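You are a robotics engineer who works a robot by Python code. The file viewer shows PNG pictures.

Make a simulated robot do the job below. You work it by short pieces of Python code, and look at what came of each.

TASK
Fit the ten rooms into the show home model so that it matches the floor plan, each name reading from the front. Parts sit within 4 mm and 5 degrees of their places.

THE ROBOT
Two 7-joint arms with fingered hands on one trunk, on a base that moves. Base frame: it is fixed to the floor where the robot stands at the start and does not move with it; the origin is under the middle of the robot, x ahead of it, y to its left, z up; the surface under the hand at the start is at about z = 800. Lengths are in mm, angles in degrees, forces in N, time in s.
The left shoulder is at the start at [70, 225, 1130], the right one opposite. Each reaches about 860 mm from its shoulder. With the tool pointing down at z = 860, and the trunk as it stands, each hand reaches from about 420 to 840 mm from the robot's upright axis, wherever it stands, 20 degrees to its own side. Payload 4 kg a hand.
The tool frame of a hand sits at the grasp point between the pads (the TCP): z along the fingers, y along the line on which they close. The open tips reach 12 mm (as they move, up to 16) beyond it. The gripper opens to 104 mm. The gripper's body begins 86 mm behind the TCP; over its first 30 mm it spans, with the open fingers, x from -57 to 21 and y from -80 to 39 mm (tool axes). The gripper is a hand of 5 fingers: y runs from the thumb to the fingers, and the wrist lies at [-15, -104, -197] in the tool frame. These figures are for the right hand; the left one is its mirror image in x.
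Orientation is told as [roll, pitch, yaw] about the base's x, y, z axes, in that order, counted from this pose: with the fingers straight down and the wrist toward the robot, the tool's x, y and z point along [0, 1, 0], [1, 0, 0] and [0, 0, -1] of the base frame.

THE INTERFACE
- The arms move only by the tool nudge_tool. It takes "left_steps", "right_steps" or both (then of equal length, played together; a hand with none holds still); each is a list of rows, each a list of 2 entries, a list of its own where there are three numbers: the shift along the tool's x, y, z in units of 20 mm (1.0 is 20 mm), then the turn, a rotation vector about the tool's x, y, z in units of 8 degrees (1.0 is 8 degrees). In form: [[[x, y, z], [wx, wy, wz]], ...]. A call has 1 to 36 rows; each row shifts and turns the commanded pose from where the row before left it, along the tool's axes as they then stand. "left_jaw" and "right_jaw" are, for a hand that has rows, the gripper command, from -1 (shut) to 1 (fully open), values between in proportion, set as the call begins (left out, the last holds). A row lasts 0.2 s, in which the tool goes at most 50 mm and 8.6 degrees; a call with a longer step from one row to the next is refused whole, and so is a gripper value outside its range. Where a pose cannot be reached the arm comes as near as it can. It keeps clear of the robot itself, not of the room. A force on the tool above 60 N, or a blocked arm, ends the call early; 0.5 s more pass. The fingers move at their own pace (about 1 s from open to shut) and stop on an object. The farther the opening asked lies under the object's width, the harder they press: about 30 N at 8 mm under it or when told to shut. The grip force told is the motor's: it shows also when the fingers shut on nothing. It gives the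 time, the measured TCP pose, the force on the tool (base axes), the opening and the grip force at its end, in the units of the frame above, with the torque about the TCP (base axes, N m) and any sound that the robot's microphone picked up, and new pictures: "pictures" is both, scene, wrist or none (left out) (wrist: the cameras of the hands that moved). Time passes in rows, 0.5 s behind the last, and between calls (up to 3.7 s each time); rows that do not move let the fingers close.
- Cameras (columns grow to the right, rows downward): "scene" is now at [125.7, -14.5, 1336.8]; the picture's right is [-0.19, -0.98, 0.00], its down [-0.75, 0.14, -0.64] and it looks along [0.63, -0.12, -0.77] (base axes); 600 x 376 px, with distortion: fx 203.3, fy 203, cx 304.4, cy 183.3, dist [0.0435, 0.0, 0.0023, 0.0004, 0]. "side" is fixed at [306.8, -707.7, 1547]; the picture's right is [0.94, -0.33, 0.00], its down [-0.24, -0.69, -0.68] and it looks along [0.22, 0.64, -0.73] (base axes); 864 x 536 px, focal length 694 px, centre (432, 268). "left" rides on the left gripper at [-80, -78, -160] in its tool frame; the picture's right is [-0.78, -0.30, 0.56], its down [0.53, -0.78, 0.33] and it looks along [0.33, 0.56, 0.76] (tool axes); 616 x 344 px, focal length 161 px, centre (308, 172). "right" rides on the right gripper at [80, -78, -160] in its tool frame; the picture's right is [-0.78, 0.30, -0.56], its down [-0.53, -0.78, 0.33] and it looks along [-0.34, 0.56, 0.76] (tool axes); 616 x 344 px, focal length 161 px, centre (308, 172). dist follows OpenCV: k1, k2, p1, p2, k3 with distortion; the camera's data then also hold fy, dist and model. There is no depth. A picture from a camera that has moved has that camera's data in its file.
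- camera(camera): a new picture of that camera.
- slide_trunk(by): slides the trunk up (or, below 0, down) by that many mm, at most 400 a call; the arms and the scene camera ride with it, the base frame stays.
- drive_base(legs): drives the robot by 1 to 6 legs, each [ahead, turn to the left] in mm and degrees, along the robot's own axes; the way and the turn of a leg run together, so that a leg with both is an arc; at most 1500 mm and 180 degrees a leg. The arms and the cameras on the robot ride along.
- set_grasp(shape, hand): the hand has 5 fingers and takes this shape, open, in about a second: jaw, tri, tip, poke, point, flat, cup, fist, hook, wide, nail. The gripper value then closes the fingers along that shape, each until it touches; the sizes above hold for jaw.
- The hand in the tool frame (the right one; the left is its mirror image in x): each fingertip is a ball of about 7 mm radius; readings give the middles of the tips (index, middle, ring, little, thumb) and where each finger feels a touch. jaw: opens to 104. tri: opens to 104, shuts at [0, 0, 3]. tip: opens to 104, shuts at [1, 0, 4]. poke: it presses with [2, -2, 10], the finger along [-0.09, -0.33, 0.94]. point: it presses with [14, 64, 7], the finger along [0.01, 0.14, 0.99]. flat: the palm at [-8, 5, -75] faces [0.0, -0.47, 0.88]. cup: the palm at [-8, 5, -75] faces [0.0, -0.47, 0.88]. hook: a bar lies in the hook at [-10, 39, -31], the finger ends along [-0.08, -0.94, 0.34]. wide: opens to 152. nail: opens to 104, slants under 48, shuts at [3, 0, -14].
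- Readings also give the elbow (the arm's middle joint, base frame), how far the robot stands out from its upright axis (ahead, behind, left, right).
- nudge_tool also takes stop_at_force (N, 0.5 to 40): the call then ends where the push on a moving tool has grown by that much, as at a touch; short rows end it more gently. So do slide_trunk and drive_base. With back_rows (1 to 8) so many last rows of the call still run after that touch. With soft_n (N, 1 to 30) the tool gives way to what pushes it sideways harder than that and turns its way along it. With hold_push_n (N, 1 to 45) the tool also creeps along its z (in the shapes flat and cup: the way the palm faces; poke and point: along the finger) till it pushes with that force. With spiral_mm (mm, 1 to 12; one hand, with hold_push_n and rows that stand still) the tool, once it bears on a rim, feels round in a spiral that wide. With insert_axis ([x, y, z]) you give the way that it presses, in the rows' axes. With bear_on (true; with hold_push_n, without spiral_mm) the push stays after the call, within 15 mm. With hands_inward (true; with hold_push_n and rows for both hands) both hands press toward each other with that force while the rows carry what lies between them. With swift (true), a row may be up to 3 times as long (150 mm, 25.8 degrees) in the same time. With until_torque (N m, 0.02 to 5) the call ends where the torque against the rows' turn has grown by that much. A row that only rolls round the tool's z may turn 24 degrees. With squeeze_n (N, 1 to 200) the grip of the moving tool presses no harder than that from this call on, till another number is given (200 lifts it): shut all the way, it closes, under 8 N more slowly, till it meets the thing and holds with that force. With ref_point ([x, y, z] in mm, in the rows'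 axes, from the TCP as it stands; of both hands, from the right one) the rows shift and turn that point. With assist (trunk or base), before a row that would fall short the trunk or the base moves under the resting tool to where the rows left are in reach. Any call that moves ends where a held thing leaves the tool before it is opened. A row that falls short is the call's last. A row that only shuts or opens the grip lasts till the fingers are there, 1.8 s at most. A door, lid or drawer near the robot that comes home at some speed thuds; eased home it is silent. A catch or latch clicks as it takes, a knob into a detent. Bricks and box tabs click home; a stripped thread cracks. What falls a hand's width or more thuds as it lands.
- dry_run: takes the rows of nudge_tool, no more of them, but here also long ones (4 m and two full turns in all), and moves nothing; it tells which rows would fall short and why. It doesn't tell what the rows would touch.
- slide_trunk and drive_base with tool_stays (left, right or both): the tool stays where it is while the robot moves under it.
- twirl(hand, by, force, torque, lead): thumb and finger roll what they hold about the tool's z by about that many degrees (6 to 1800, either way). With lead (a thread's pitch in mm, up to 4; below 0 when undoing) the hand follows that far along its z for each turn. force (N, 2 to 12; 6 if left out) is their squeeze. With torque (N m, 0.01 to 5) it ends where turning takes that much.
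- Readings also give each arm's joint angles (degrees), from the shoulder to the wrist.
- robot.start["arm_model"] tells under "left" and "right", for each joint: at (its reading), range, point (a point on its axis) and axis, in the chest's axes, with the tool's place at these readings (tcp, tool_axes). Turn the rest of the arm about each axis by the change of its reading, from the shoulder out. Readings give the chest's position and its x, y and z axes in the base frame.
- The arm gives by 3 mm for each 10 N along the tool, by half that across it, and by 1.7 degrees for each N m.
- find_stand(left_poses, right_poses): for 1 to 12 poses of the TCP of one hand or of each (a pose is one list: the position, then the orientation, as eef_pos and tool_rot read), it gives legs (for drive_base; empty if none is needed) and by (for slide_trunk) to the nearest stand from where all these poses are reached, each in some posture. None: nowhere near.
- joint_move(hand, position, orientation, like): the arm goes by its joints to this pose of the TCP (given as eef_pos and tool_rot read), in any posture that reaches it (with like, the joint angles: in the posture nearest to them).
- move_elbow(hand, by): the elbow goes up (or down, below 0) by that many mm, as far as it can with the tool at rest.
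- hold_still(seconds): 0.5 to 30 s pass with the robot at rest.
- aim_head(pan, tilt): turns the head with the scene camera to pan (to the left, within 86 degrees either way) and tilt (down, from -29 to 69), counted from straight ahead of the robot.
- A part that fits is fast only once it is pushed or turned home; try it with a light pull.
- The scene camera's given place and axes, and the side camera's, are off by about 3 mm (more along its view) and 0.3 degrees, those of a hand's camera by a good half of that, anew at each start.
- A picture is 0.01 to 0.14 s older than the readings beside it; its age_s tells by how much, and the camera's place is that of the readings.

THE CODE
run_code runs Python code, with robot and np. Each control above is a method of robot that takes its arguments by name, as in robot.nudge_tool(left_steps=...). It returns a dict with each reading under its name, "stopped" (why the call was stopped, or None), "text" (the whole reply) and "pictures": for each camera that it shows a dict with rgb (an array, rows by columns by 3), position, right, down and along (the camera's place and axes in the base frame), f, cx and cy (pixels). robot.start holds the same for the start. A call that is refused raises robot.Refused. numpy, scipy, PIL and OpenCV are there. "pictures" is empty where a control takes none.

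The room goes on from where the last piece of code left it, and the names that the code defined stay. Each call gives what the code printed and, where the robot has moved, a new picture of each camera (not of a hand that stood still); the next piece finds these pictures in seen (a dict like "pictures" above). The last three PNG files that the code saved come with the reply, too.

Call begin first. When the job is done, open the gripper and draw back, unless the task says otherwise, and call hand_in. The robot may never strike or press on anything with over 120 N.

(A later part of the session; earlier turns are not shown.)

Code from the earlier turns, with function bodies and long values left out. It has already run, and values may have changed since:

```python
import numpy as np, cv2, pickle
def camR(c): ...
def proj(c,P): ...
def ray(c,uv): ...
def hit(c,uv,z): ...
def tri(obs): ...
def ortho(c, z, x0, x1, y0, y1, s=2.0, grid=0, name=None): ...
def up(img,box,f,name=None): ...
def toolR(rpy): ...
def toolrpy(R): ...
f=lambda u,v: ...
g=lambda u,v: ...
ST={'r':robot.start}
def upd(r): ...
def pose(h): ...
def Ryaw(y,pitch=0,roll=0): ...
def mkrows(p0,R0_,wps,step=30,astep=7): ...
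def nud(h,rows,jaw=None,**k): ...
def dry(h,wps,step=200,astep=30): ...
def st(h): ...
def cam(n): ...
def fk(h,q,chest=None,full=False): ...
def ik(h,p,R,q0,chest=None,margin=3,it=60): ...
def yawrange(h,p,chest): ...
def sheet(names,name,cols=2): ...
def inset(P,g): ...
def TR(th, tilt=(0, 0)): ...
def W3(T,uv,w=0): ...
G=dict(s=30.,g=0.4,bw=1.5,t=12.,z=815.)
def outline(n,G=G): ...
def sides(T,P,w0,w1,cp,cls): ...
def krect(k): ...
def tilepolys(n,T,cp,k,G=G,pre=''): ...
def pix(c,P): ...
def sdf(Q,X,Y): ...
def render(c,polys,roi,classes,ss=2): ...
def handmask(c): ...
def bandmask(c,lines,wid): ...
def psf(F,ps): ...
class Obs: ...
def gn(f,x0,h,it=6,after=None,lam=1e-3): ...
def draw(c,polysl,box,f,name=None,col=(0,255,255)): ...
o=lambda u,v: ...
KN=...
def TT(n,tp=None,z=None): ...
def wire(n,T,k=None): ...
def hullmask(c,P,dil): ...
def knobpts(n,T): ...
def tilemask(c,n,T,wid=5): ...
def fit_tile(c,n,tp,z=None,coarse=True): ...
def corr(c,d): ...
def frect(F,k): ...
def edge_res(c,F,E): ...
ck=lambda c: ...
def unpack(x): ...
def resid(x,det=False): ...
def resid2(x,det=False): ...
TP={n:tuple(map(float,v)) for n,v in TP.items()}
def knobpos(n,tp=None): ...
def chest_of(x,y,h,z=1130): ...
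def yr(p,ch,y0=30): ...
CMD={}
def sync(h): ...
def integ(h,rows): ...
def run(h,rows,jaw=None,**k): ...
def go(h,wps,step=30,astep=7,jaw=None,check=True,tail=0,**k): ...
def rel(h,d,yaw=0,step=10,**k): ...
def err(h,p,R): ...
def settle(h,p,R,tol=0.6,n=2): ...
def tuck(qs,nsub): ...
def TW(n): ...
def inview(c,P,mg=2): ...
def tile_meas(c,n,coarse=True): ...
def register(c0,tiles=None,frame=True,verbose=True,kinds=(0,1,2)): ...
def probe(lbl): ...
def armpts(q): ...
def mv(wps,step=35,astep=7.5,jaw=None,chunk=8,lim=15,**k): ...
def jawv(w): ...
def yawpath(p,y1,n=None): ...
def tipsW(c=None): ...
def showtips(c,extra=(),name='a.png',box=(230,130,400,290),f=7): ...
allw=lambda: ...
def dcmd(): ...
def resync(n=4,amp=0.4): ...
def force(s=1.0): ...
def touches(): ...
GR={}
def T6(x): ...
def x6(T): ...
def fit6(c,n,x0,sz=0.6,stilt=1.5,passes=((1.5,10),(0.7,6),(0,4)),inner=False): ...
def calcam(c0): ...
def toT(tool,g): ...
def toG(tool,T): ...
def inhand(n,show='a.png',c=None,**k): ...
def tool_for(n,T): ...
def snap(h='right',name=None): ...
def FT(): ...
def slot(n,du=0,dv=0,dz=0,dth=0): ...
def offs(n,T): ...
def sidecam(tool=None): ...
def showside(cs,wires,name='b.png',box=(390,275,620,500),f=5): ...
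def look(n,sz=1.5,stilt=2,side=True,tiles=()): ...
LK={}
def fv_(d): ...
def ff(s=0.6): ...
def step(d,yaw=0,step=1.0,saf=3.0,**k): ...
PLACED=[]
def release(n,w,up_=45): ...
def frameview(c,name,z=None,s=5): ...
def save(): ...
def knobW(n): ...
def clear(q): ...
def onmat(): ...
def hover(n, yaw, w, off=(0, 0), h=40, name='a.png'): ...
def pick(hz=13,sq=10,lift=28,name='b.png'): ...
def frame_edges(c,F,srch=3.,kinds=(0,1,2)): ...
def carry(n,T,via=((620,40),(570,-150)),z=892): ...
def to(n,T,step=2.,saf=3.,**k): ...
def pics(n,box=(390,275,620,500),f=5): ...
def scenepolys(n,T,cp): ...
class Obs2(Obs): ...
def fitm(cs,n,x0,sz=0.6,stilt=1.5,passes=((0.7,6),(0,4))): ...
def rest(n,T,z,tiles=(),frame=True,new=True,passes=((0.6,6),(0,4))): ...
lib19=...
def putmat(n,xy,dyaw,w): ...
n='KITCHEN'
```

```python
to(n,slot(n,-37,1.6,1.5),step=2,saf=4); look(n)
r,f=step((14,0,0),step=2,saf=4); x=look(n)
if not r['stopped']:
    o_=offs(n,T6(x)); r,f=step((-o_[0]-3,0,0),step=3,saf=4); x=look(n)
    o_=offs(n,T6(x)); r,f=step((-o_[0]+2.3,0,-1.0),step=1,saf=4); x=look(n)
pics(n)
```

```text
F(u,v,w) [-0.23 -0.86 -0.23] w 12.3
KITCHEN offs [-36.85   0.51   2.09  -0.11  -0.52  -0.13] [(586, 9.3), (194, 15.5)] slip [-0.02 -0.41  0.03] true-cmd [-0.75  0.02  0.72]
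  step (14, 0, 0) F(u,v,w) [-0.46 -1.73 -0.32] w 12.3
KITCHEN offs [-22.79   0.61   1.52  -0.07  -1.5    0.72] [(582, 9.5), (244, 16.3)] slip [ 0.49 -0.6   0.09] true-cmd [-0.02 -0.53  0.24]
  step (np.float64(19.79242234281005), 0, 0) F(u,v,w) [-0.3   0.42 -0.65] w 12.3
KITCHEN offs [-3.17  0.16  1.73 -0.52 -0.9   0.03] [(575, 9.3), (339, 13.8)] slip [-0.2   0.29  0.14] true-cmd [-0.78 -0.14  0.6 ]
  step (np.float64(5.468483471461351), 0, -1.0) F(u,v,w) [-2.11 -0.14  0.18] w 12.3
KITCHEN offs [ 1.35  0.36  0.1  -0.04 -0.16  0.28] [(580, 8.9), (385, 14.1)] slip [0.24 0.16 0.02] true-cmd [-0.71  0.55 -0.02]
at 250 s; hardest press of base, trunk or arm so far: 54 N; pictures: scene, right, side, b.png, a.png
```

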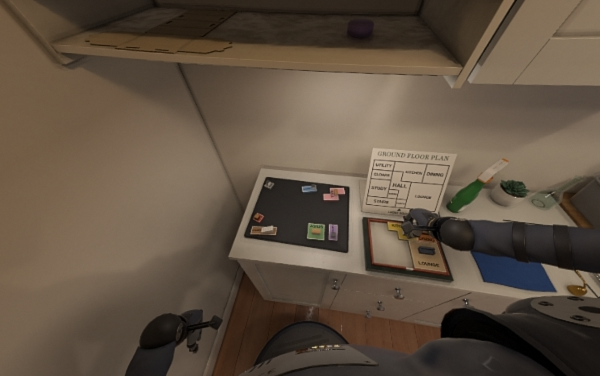

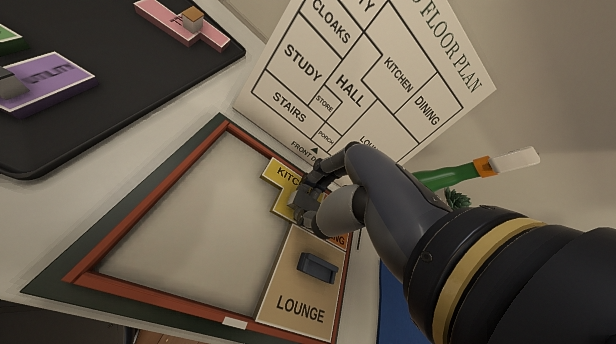

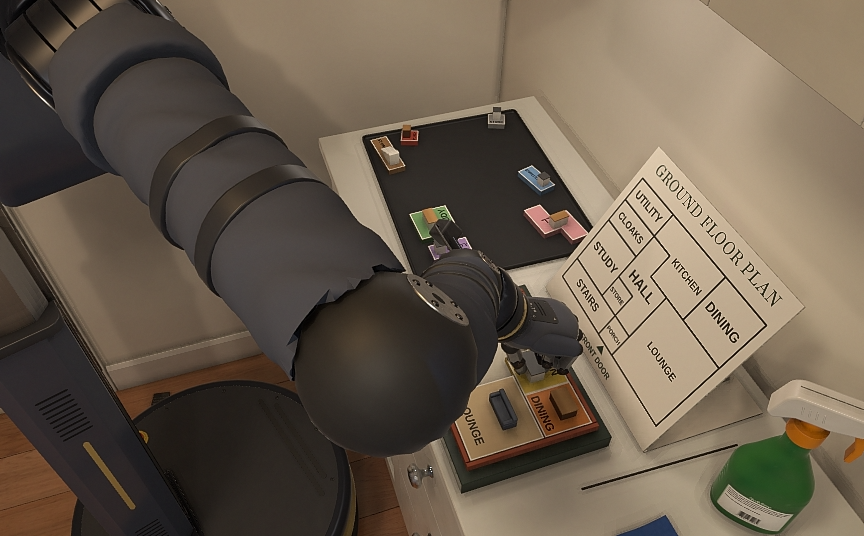

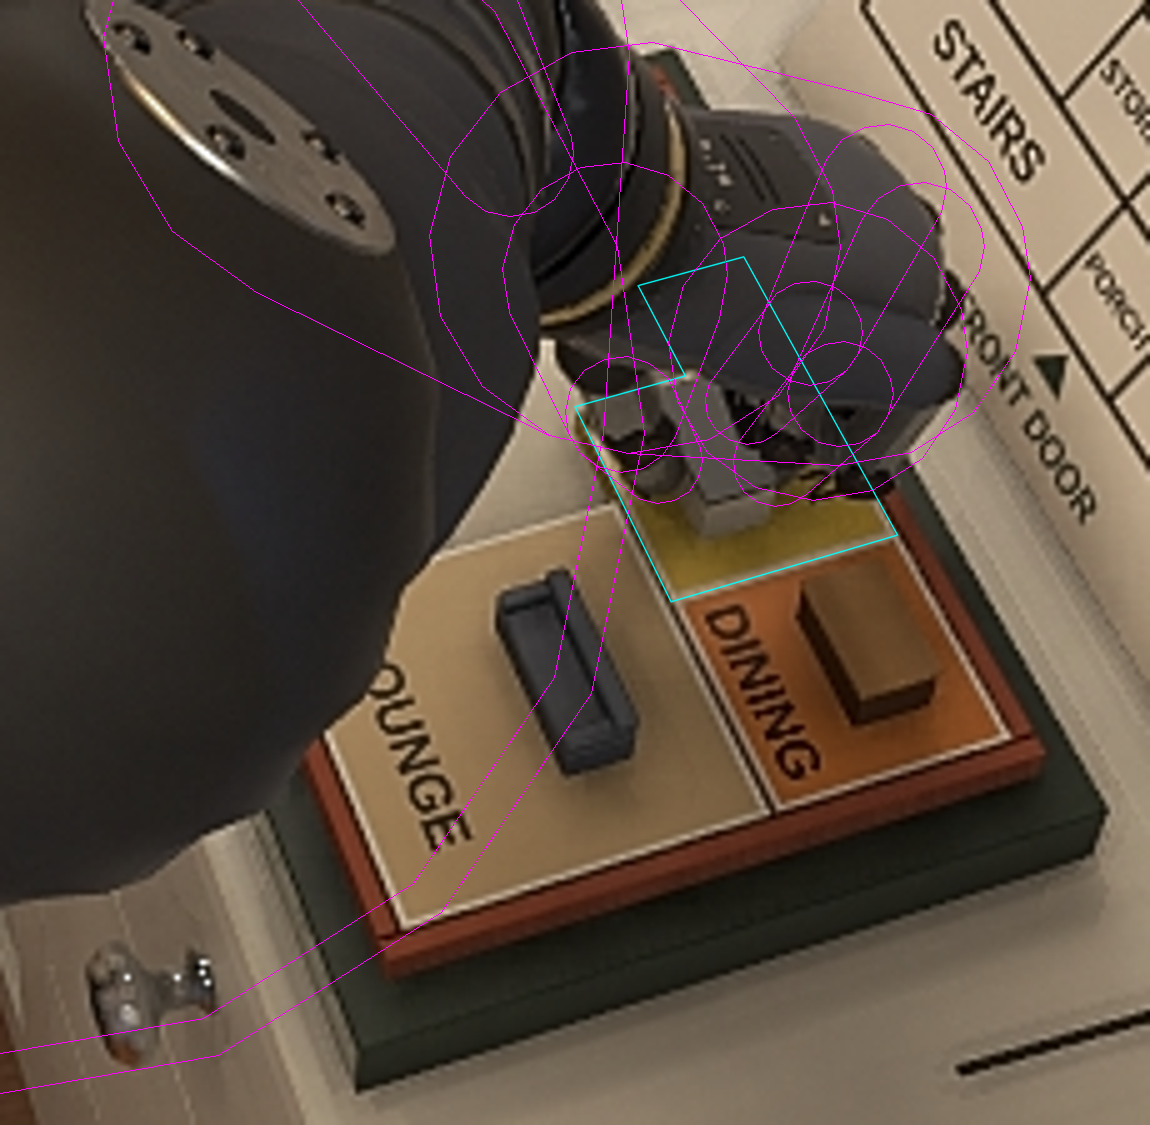

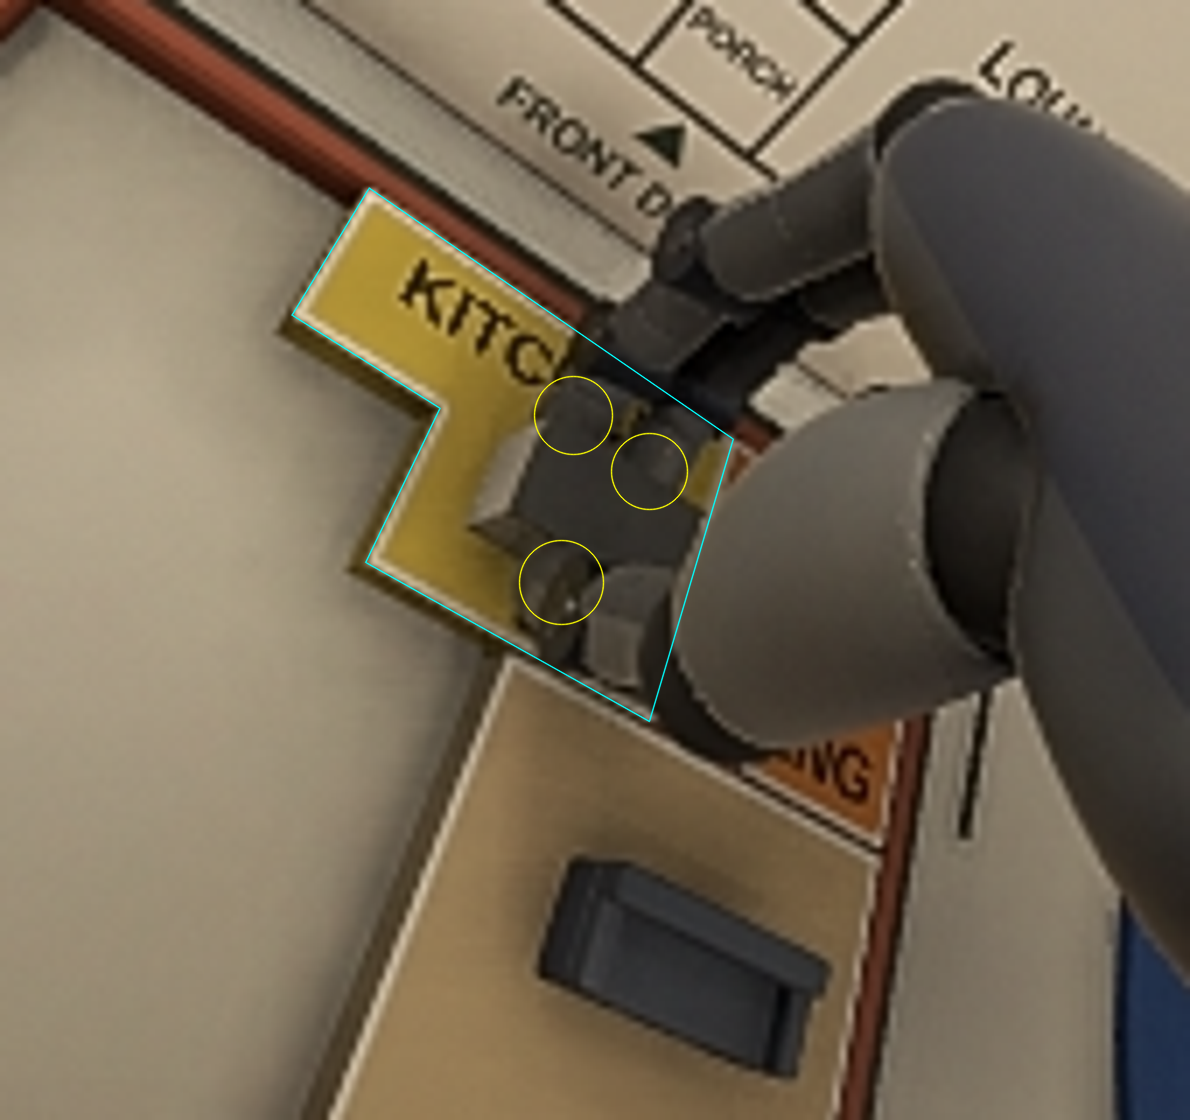

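```python
step((0,0.8,0),step=0.8,saf=4)
T=release(n,29); PLACED.append(n)
r=mv([((590,-350,900),Ryaw(0))])
x=rest(n,slot(n,1,.4),FT()[0][2]); frameview(LK['c'],'b.png'); save()
r=mv([((570,-200,900),Ryaw(0)),((660,-20,900),Ryaw(-30))])
n='HALL'; hover(n,TP[n][2],31,off=(0,1))
print(clear(ST['r']['right_joint angles']))
```

```text
step (0, 0.8, 0) F(u,v,w) [-2.38 -1.3  -0.09] w 12.3
released 29.6 [] [-0.09 -0.18 -0.33]
KITCHEN rests at [ 590.08 -270.82  834.55   -0.74    0.1     0.32] offs [ 1.21  0.47  0.08  0.1  -0.32  0.09] [(1100, 9.9), (191, 9.0)]
least clearance (24, 'back')
bias [-0.18 -2.11 -2.94]
reg [ 1.22  0.01  0.87  0.13 -0.06 -0.08] {'UTILITY': 0.03, 'CLOAKS': 0.09} edges 0 
   true tcp [743.14 -44.25 853.42] [  0.19  -0.44 -82.6 ] minus read [-0.75 -1.28  0.03]
HALL moved by [0.   0.01 0.1 ] rms 10.9 692
right pos [742.8, -43.1, 853.5] rot [0.1, -0.4, -82.6] F [-0.3, 0.3, -0.1] w 31.4 gf 0.2 q [54.7, 13.3, -62.2, 53.7, 24.6, -108.8, 131.1] elb [508.5, -171.5, 1097.0]
(24, 'back')
at 264 s; hardest press of base, trunk or arm so far: 54 N; pictures: scene, right, side, b.png, a.png
```

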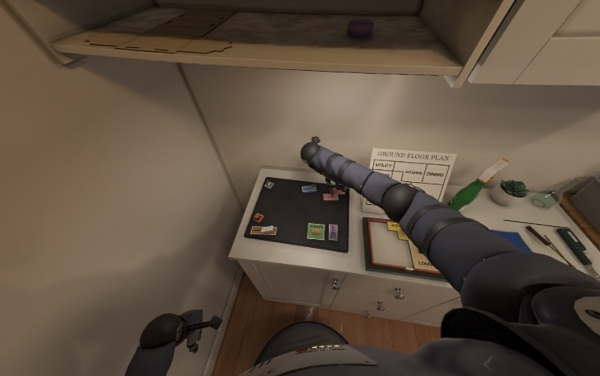

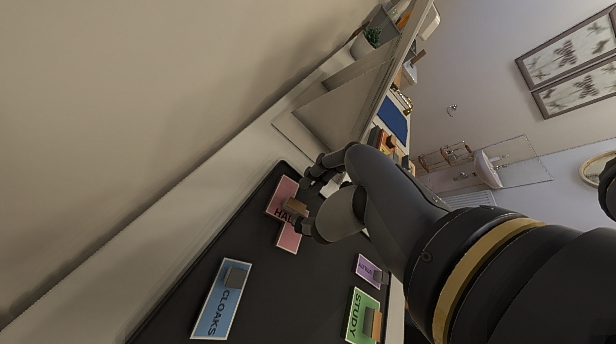

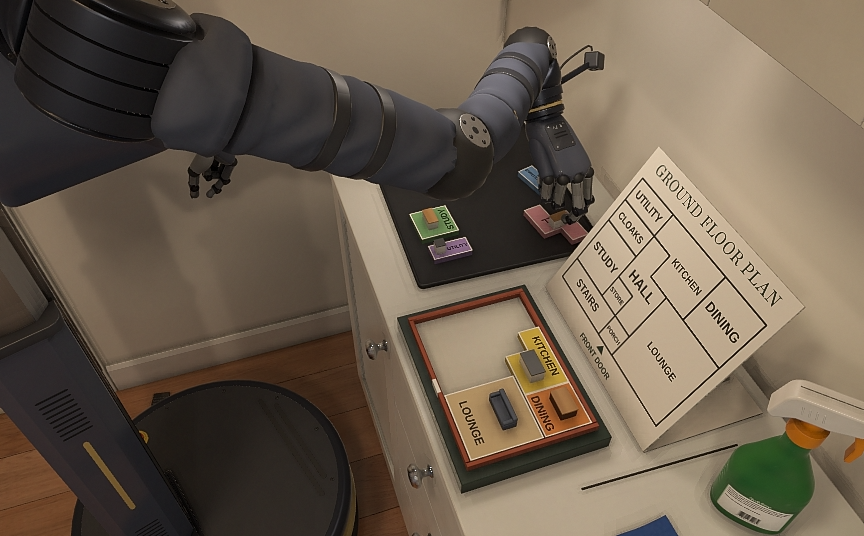

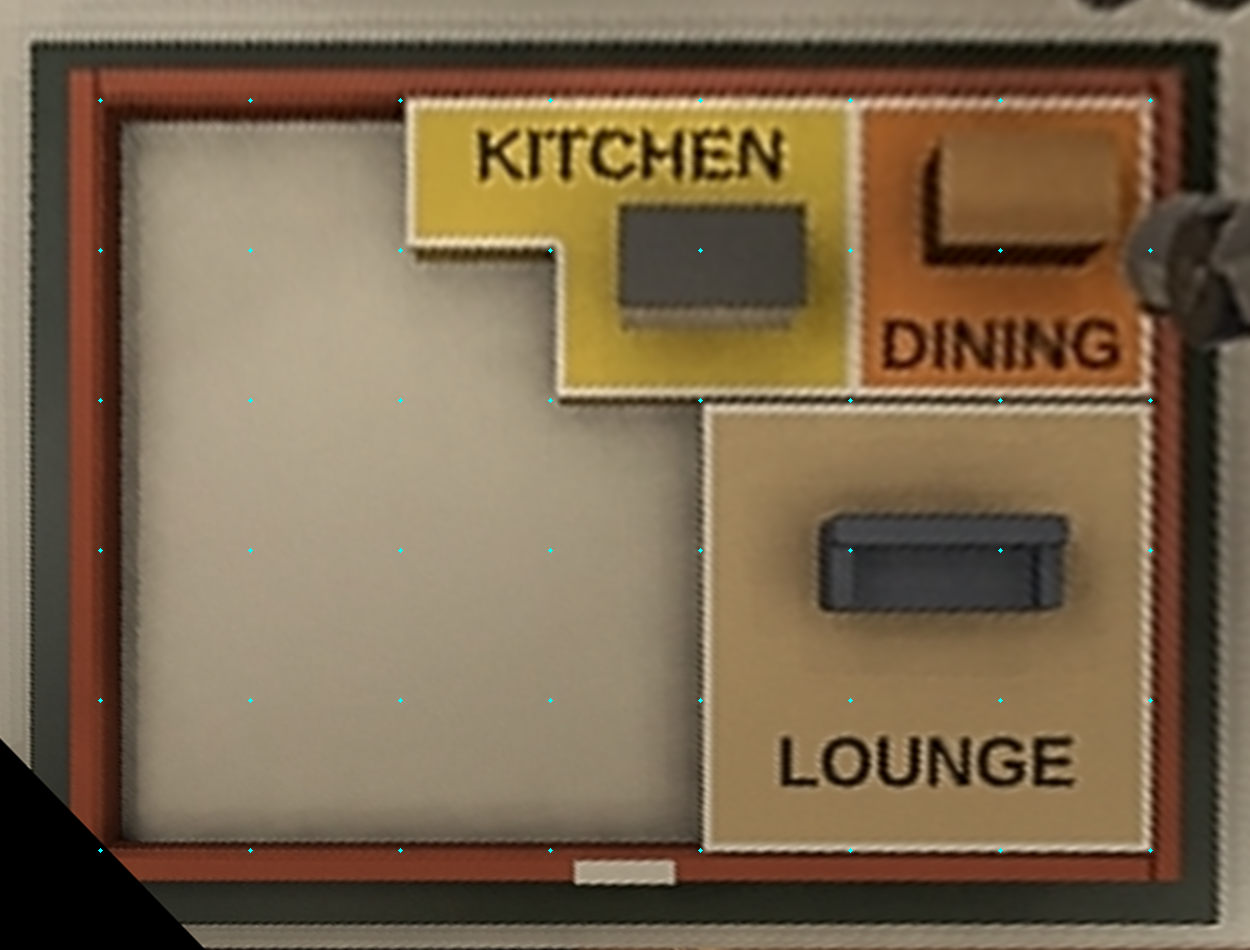

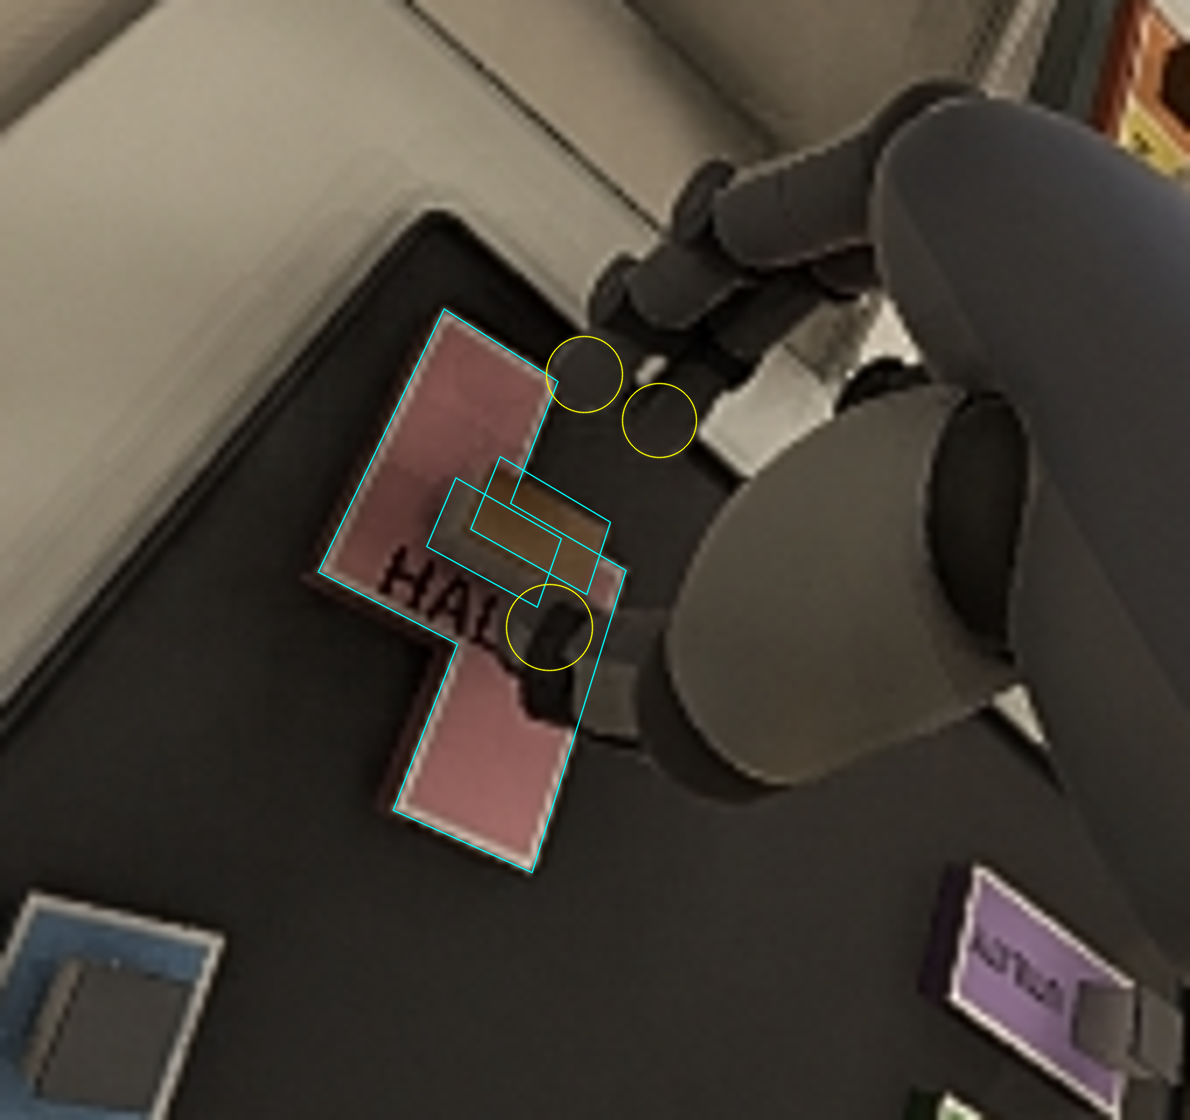

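```python
r=mv([(CMD['right'][0]+[0,10,25],None)])
upd(robot.set_grasp(shape='tip',hand='right'))
d=hover(n,TP[n][2],30,off=(1.5,0),name='c.png'); print(ST['r']['right_fingertips'])
if np.abs(d).max()<1.5: pick(hz=14,sq=12)
```

```text
least clearance (23, 'back')
least clearance (22, 'back')
bias [0.66 1.07 2.82]
reg [ 0.3  -0.24 -0.81  0.15  0.15 -0.25] {'UTILITY': 0.12, 'CLOAKS': 0.16} edges 0 
   true tcp [742.82 -43.95 850.41] [ -0.02  -0.03 -82.5 ] minus read [-0.06 -0.45  1.31]
HALL moved by [0.19 0.73 0.15] rms 12.7 704
right pos [742.0, -44.3, 851.5] rot [0.1, 0.1, -82.7] F [-0.1, -0.5, 0.2] w 27.9 gf 0.1 q [54.7, 13.5, -62.7, 53.6, 25.4, -108.2, 131.5] elb [513.8, -168.3, 1102.0]
[[-0.1, 22.4, 4.0], [-8.6, -3.9, -47.1], [-25.2, -6.8, -55.4], [-36.9, -8.5, -61.6], [-0.5, -23.0, 3.2]]
right pos [744.2, -44.3, 827.7] rot [0.1, 0.1, -82.7] F [0.8, 0.8, 0.4] w 27.9 gf 0.0 q [53.7, 11.7, -62.9, 48.9, 24.3, -104.2, 131.3] elb [507.8, -161.8, 1097.3]
[-0.05 -0.23  0.45] []
grip 8.5 12.4 [[1.0, 9.2, 4.1], [-8.9, -3.5, -58.2], [-25.0, -6.6, -65.2], [-37.0, -5.8, -69.4], [-0.6, -11.9, 3.0]] ['right_touch: [[1.1, 4.7, 4.0], -, -, -, [-0.4, -7.8, 3.2]]']
inhand HALL change [ 2.36  0.72 -0.07  2.06 -0.03 -0.07] now [743.67 -37.13 814.34 -80.43  -0.03  -0.07] rms 9.7 in tool [-0.92 -6.82 11.91]
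weight [-0.02  0.2  -0.09] ['right_touch: [[1.2, 5.3, 3.7], -, -, -, [0.3, -6.6, 2.7]]']
inhand HALL change [ 0.73 -0.21  1.07 -1.58 -0.64 -0.4 ] now [744.2  -38.11 843.68 -82.06  -0.68  -0.43] rms 19.9 in tool [-0.22 -6.52 10.83]
at 276 s; hardest press of base, trunk or arm so far: 54 N; pictures: scene, right, side, c.png, b.png
```

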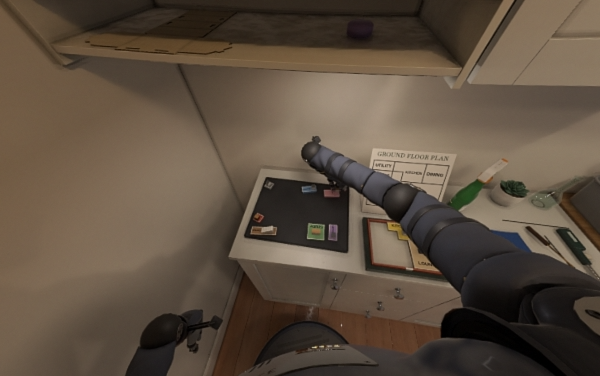

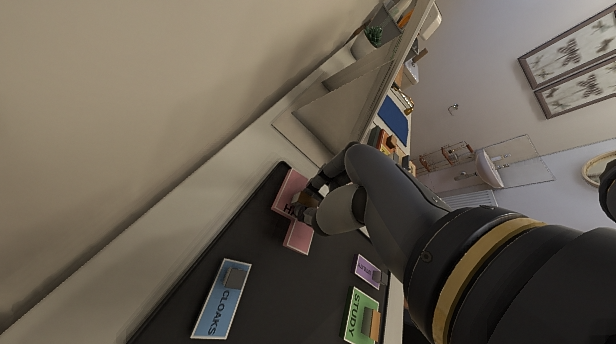

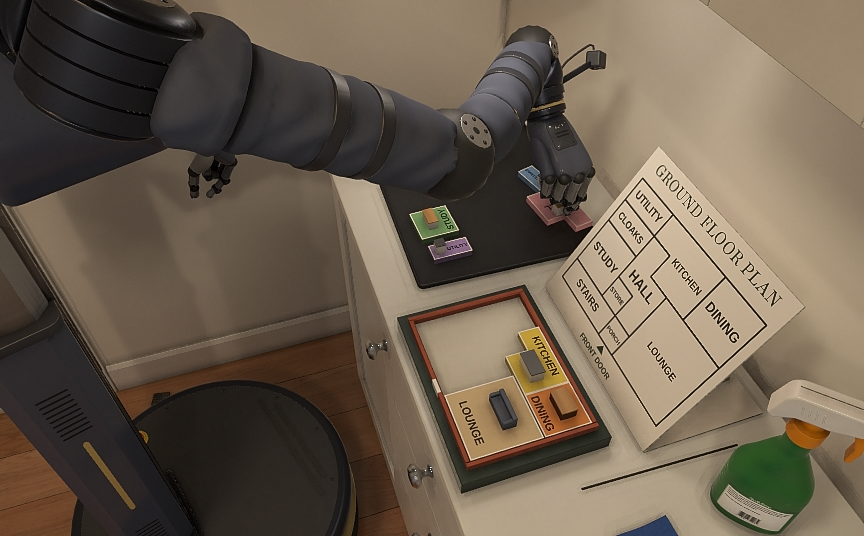

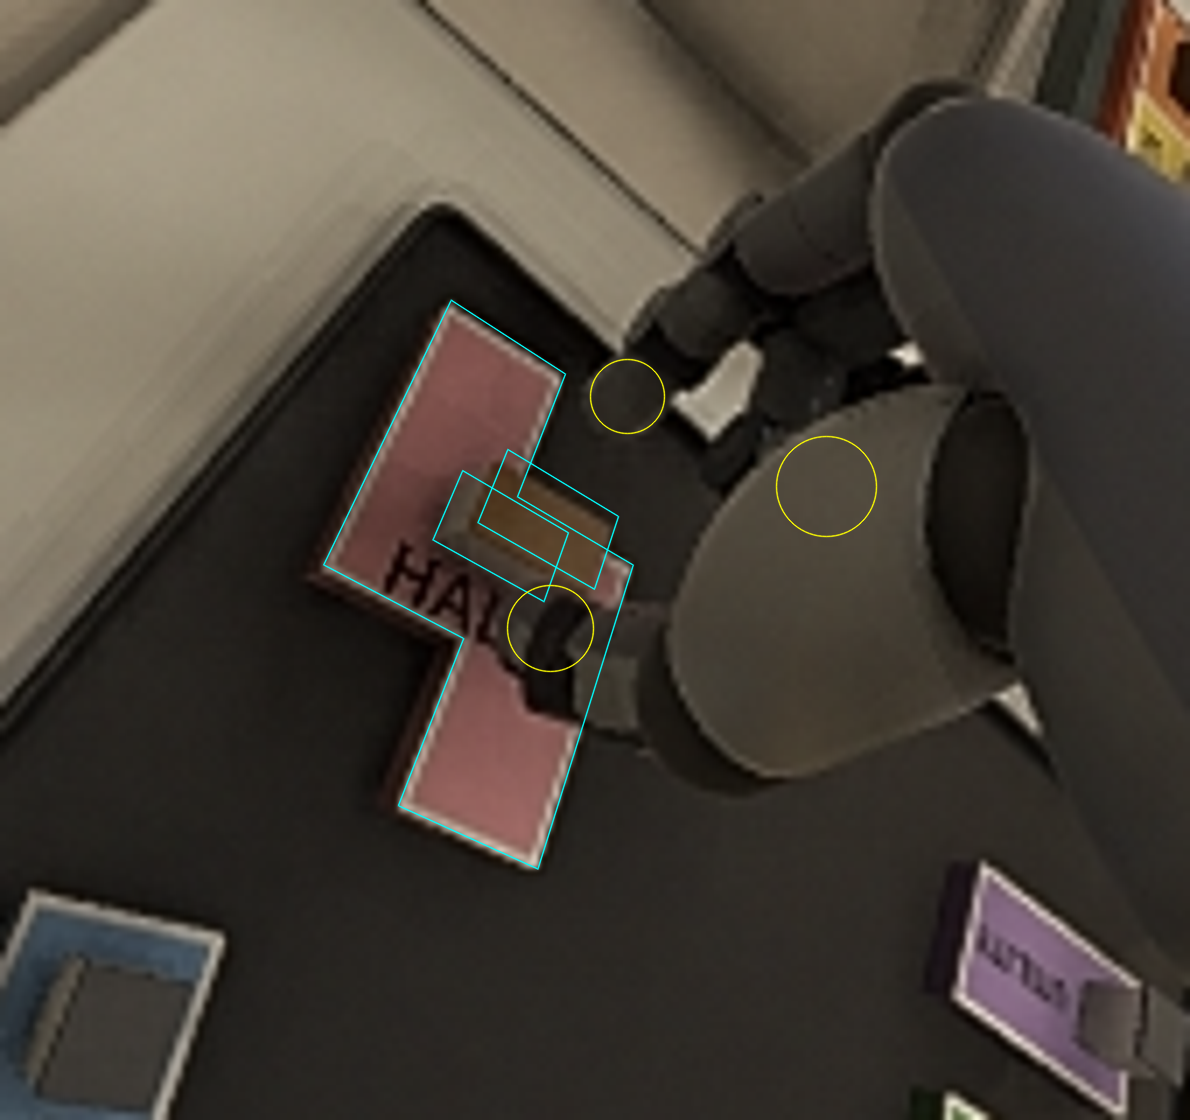

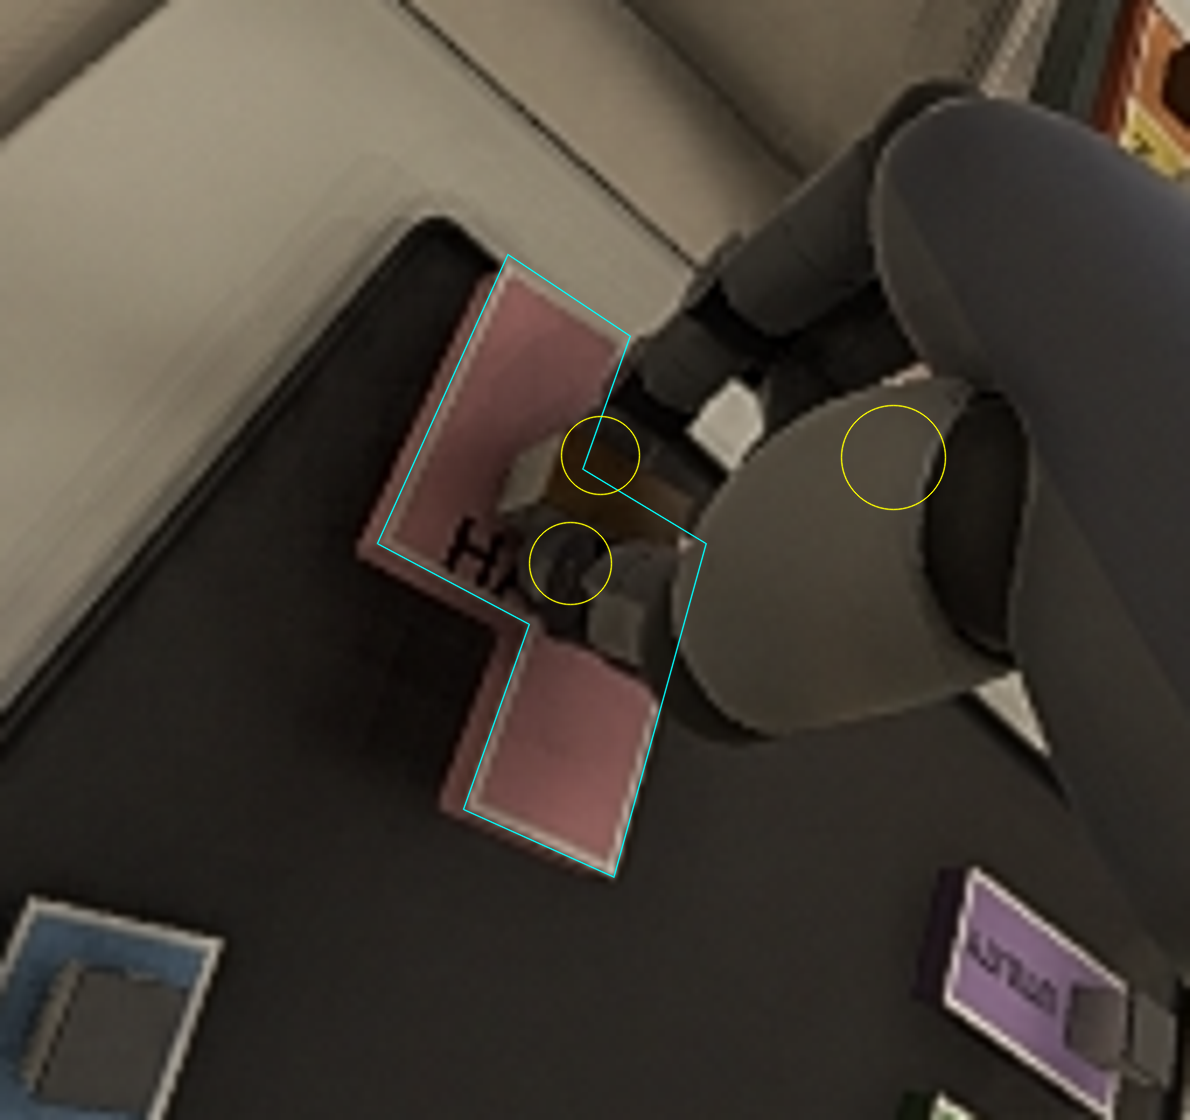

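```python
carry(n,slot(n,-7,-7,28),via=((670,-20),(580,-110))); look(n)
to(n,slot(n,-7,-7,13),step=4); look(n)
r,f=to(n,slot(n,-7,-7,1.5)); look(n); pics(n)
```

```text
bias [ 1.87  0.14 -1.11]
right pos [546.5, -246.7, 872.0] rot [0.2, 1.0, -1.5] F [0.0, 0.6, -0.4] w 7.9 gf 12.4 q [32.9, 86.1, -81.7, 130.7, 7.8, -55.7, 99.2] elb [357.5, -498.3, 1247.2]
HALL offs [-6.84 -4.78 24.53 -0.39 -1.75  0.45] [(611, 12.6)] slip [-0.51  0.01  1.89] true-cmd [ 0.42  0.07 -0.48]
  F(u,v,w) [-0.2   0.04 -0.59] w 7.9
HALL offs [-7.45 -8.32 13.04  0.02  0.08 -0.06] [(598, 12.4)] slip [ 0.01  0.   -0.09] true-cmd [-1.33  0.48 -0.04]
  F(u,v,w) [-0.16  0.24 -0.08] w 7.9
HALL offs [-7.12 -6.86  0.21  0.04  0.21 -0.21] [(605, 13.1)] slip [-0.06  0.05  0.1 ] true-cmd [ 0.08  0.21 -1.18]
at 287 s; hardest press of base, trunk or arm so far: 54 N; pictures: scene, right, side, b.png, a.png
```

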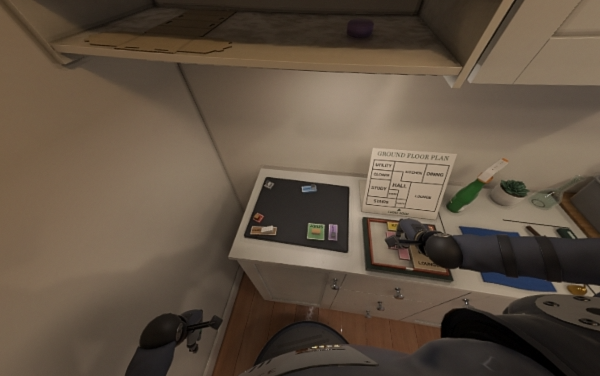

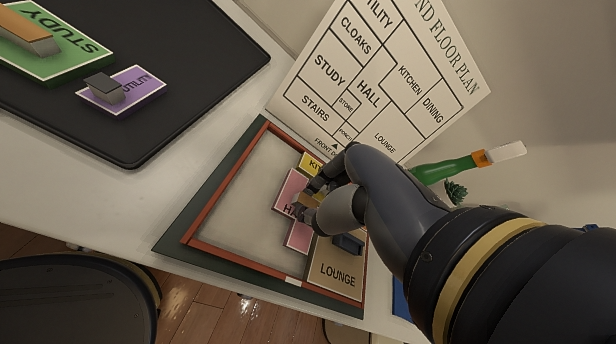

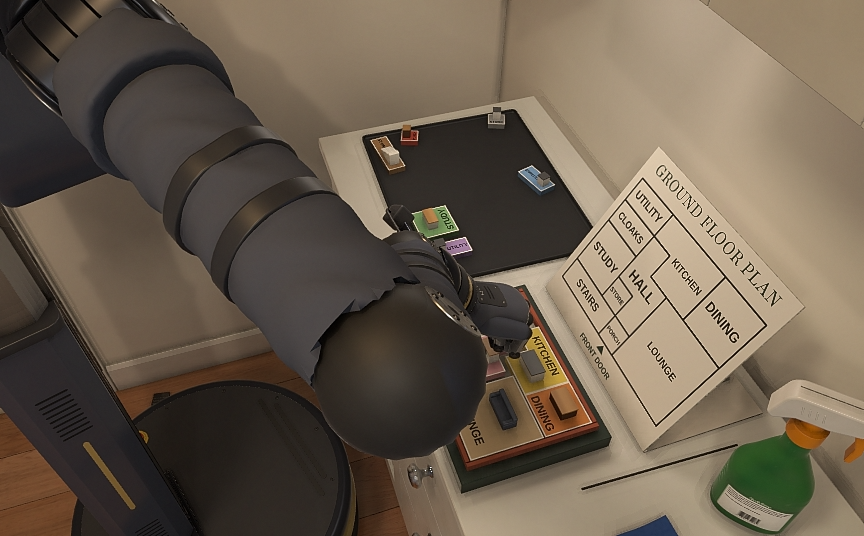

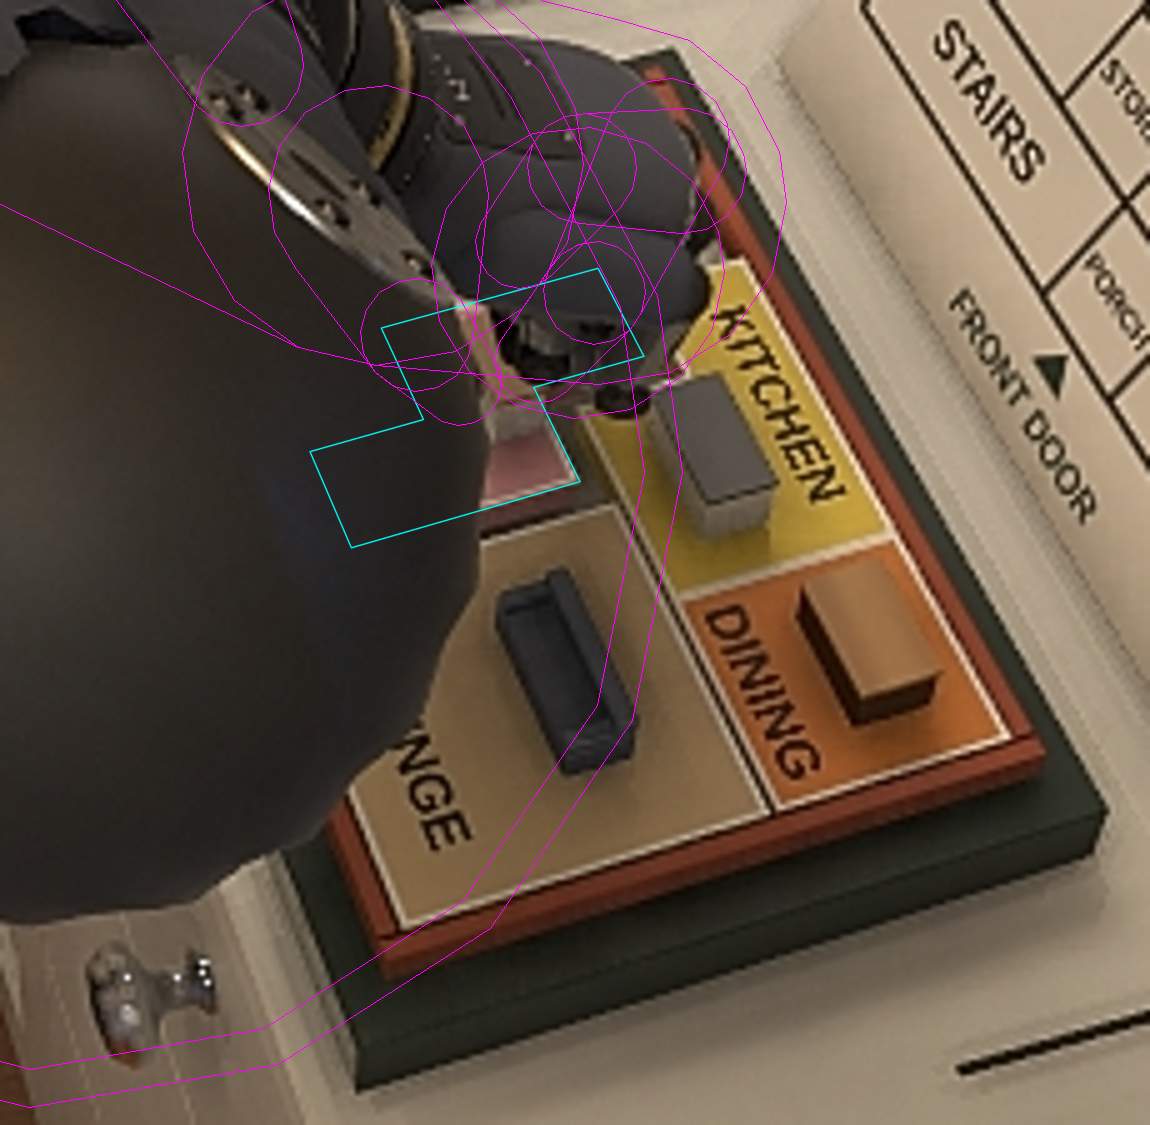

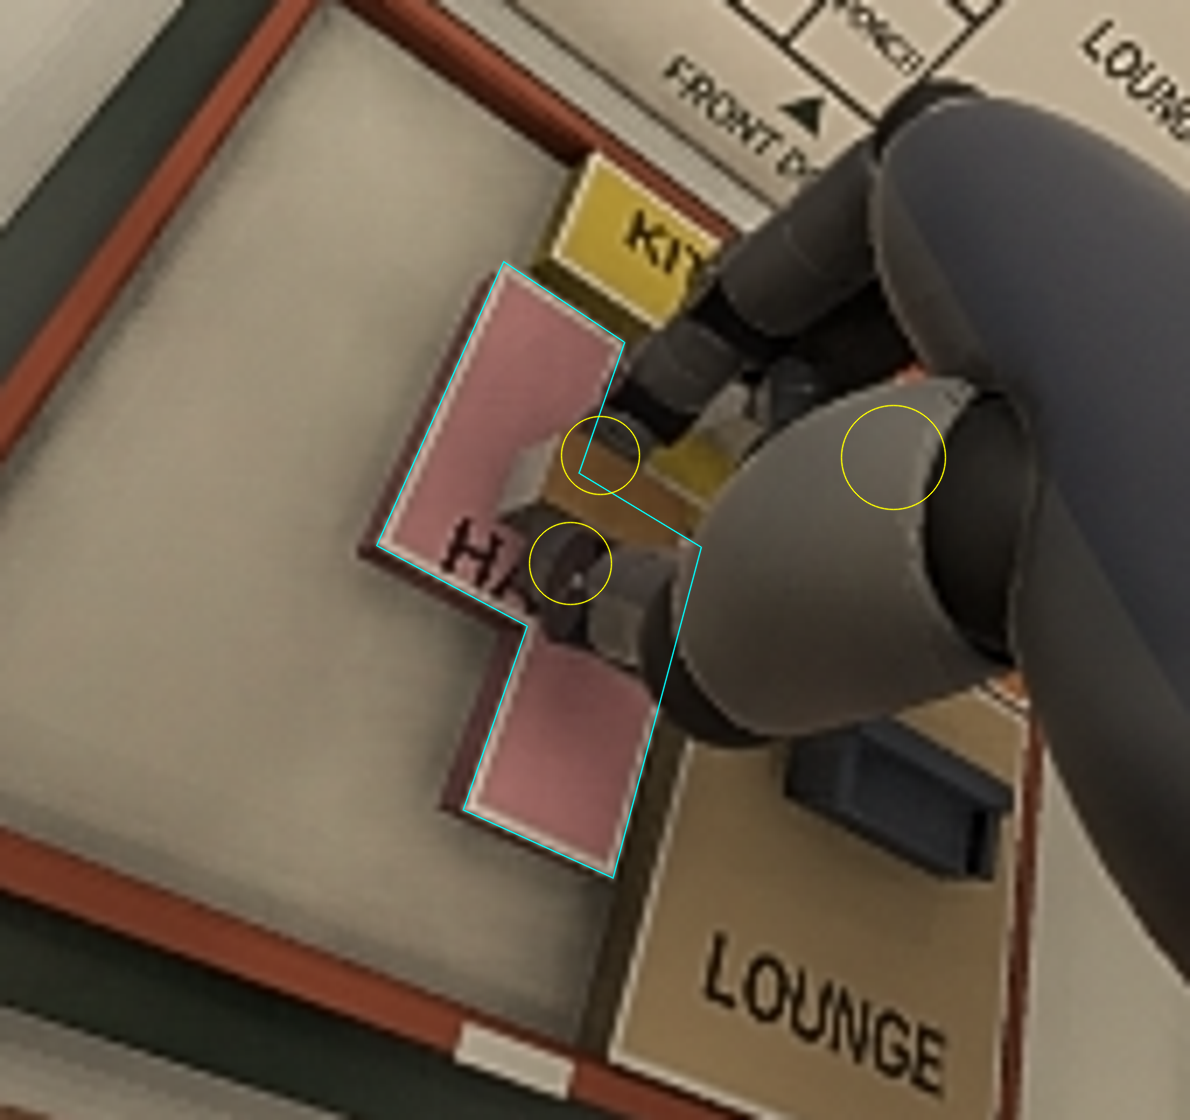

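```python
to(n,slot(n,0,0,1.2),step=2,saf=4); look(n)
r,f=step((2.4,2.4,-0.5),step=0.8,saf=4); look(n); pics(n)
```

```text
F(u,v,w) [0.11 0.17 0.14] w 7.9
HALL offs [ 0.85 -0.44  1.29  0.67 -0.07 -0.22] [(614, 12.0)] slip [-0.29 -0.15  0.04] true-cmd [-0.35 -0.51  0.15]
  step (2.4, 2.4, -0.5) F(u,v,w) [-2.28 -0.55 -0.23] w 8.0
HALL offs [ 1.41  1.36  0.96 -0.09 -0.74  1.53] [(632, 10.7)] slip [ 0.91 -0.57 -0.24] true-cmd [-0.36  0.42  0.1 ]
at 291 s; hardest press of base, trunk or arm so far: 54 N; pictures: scene, right, side, b.png, a.png
```

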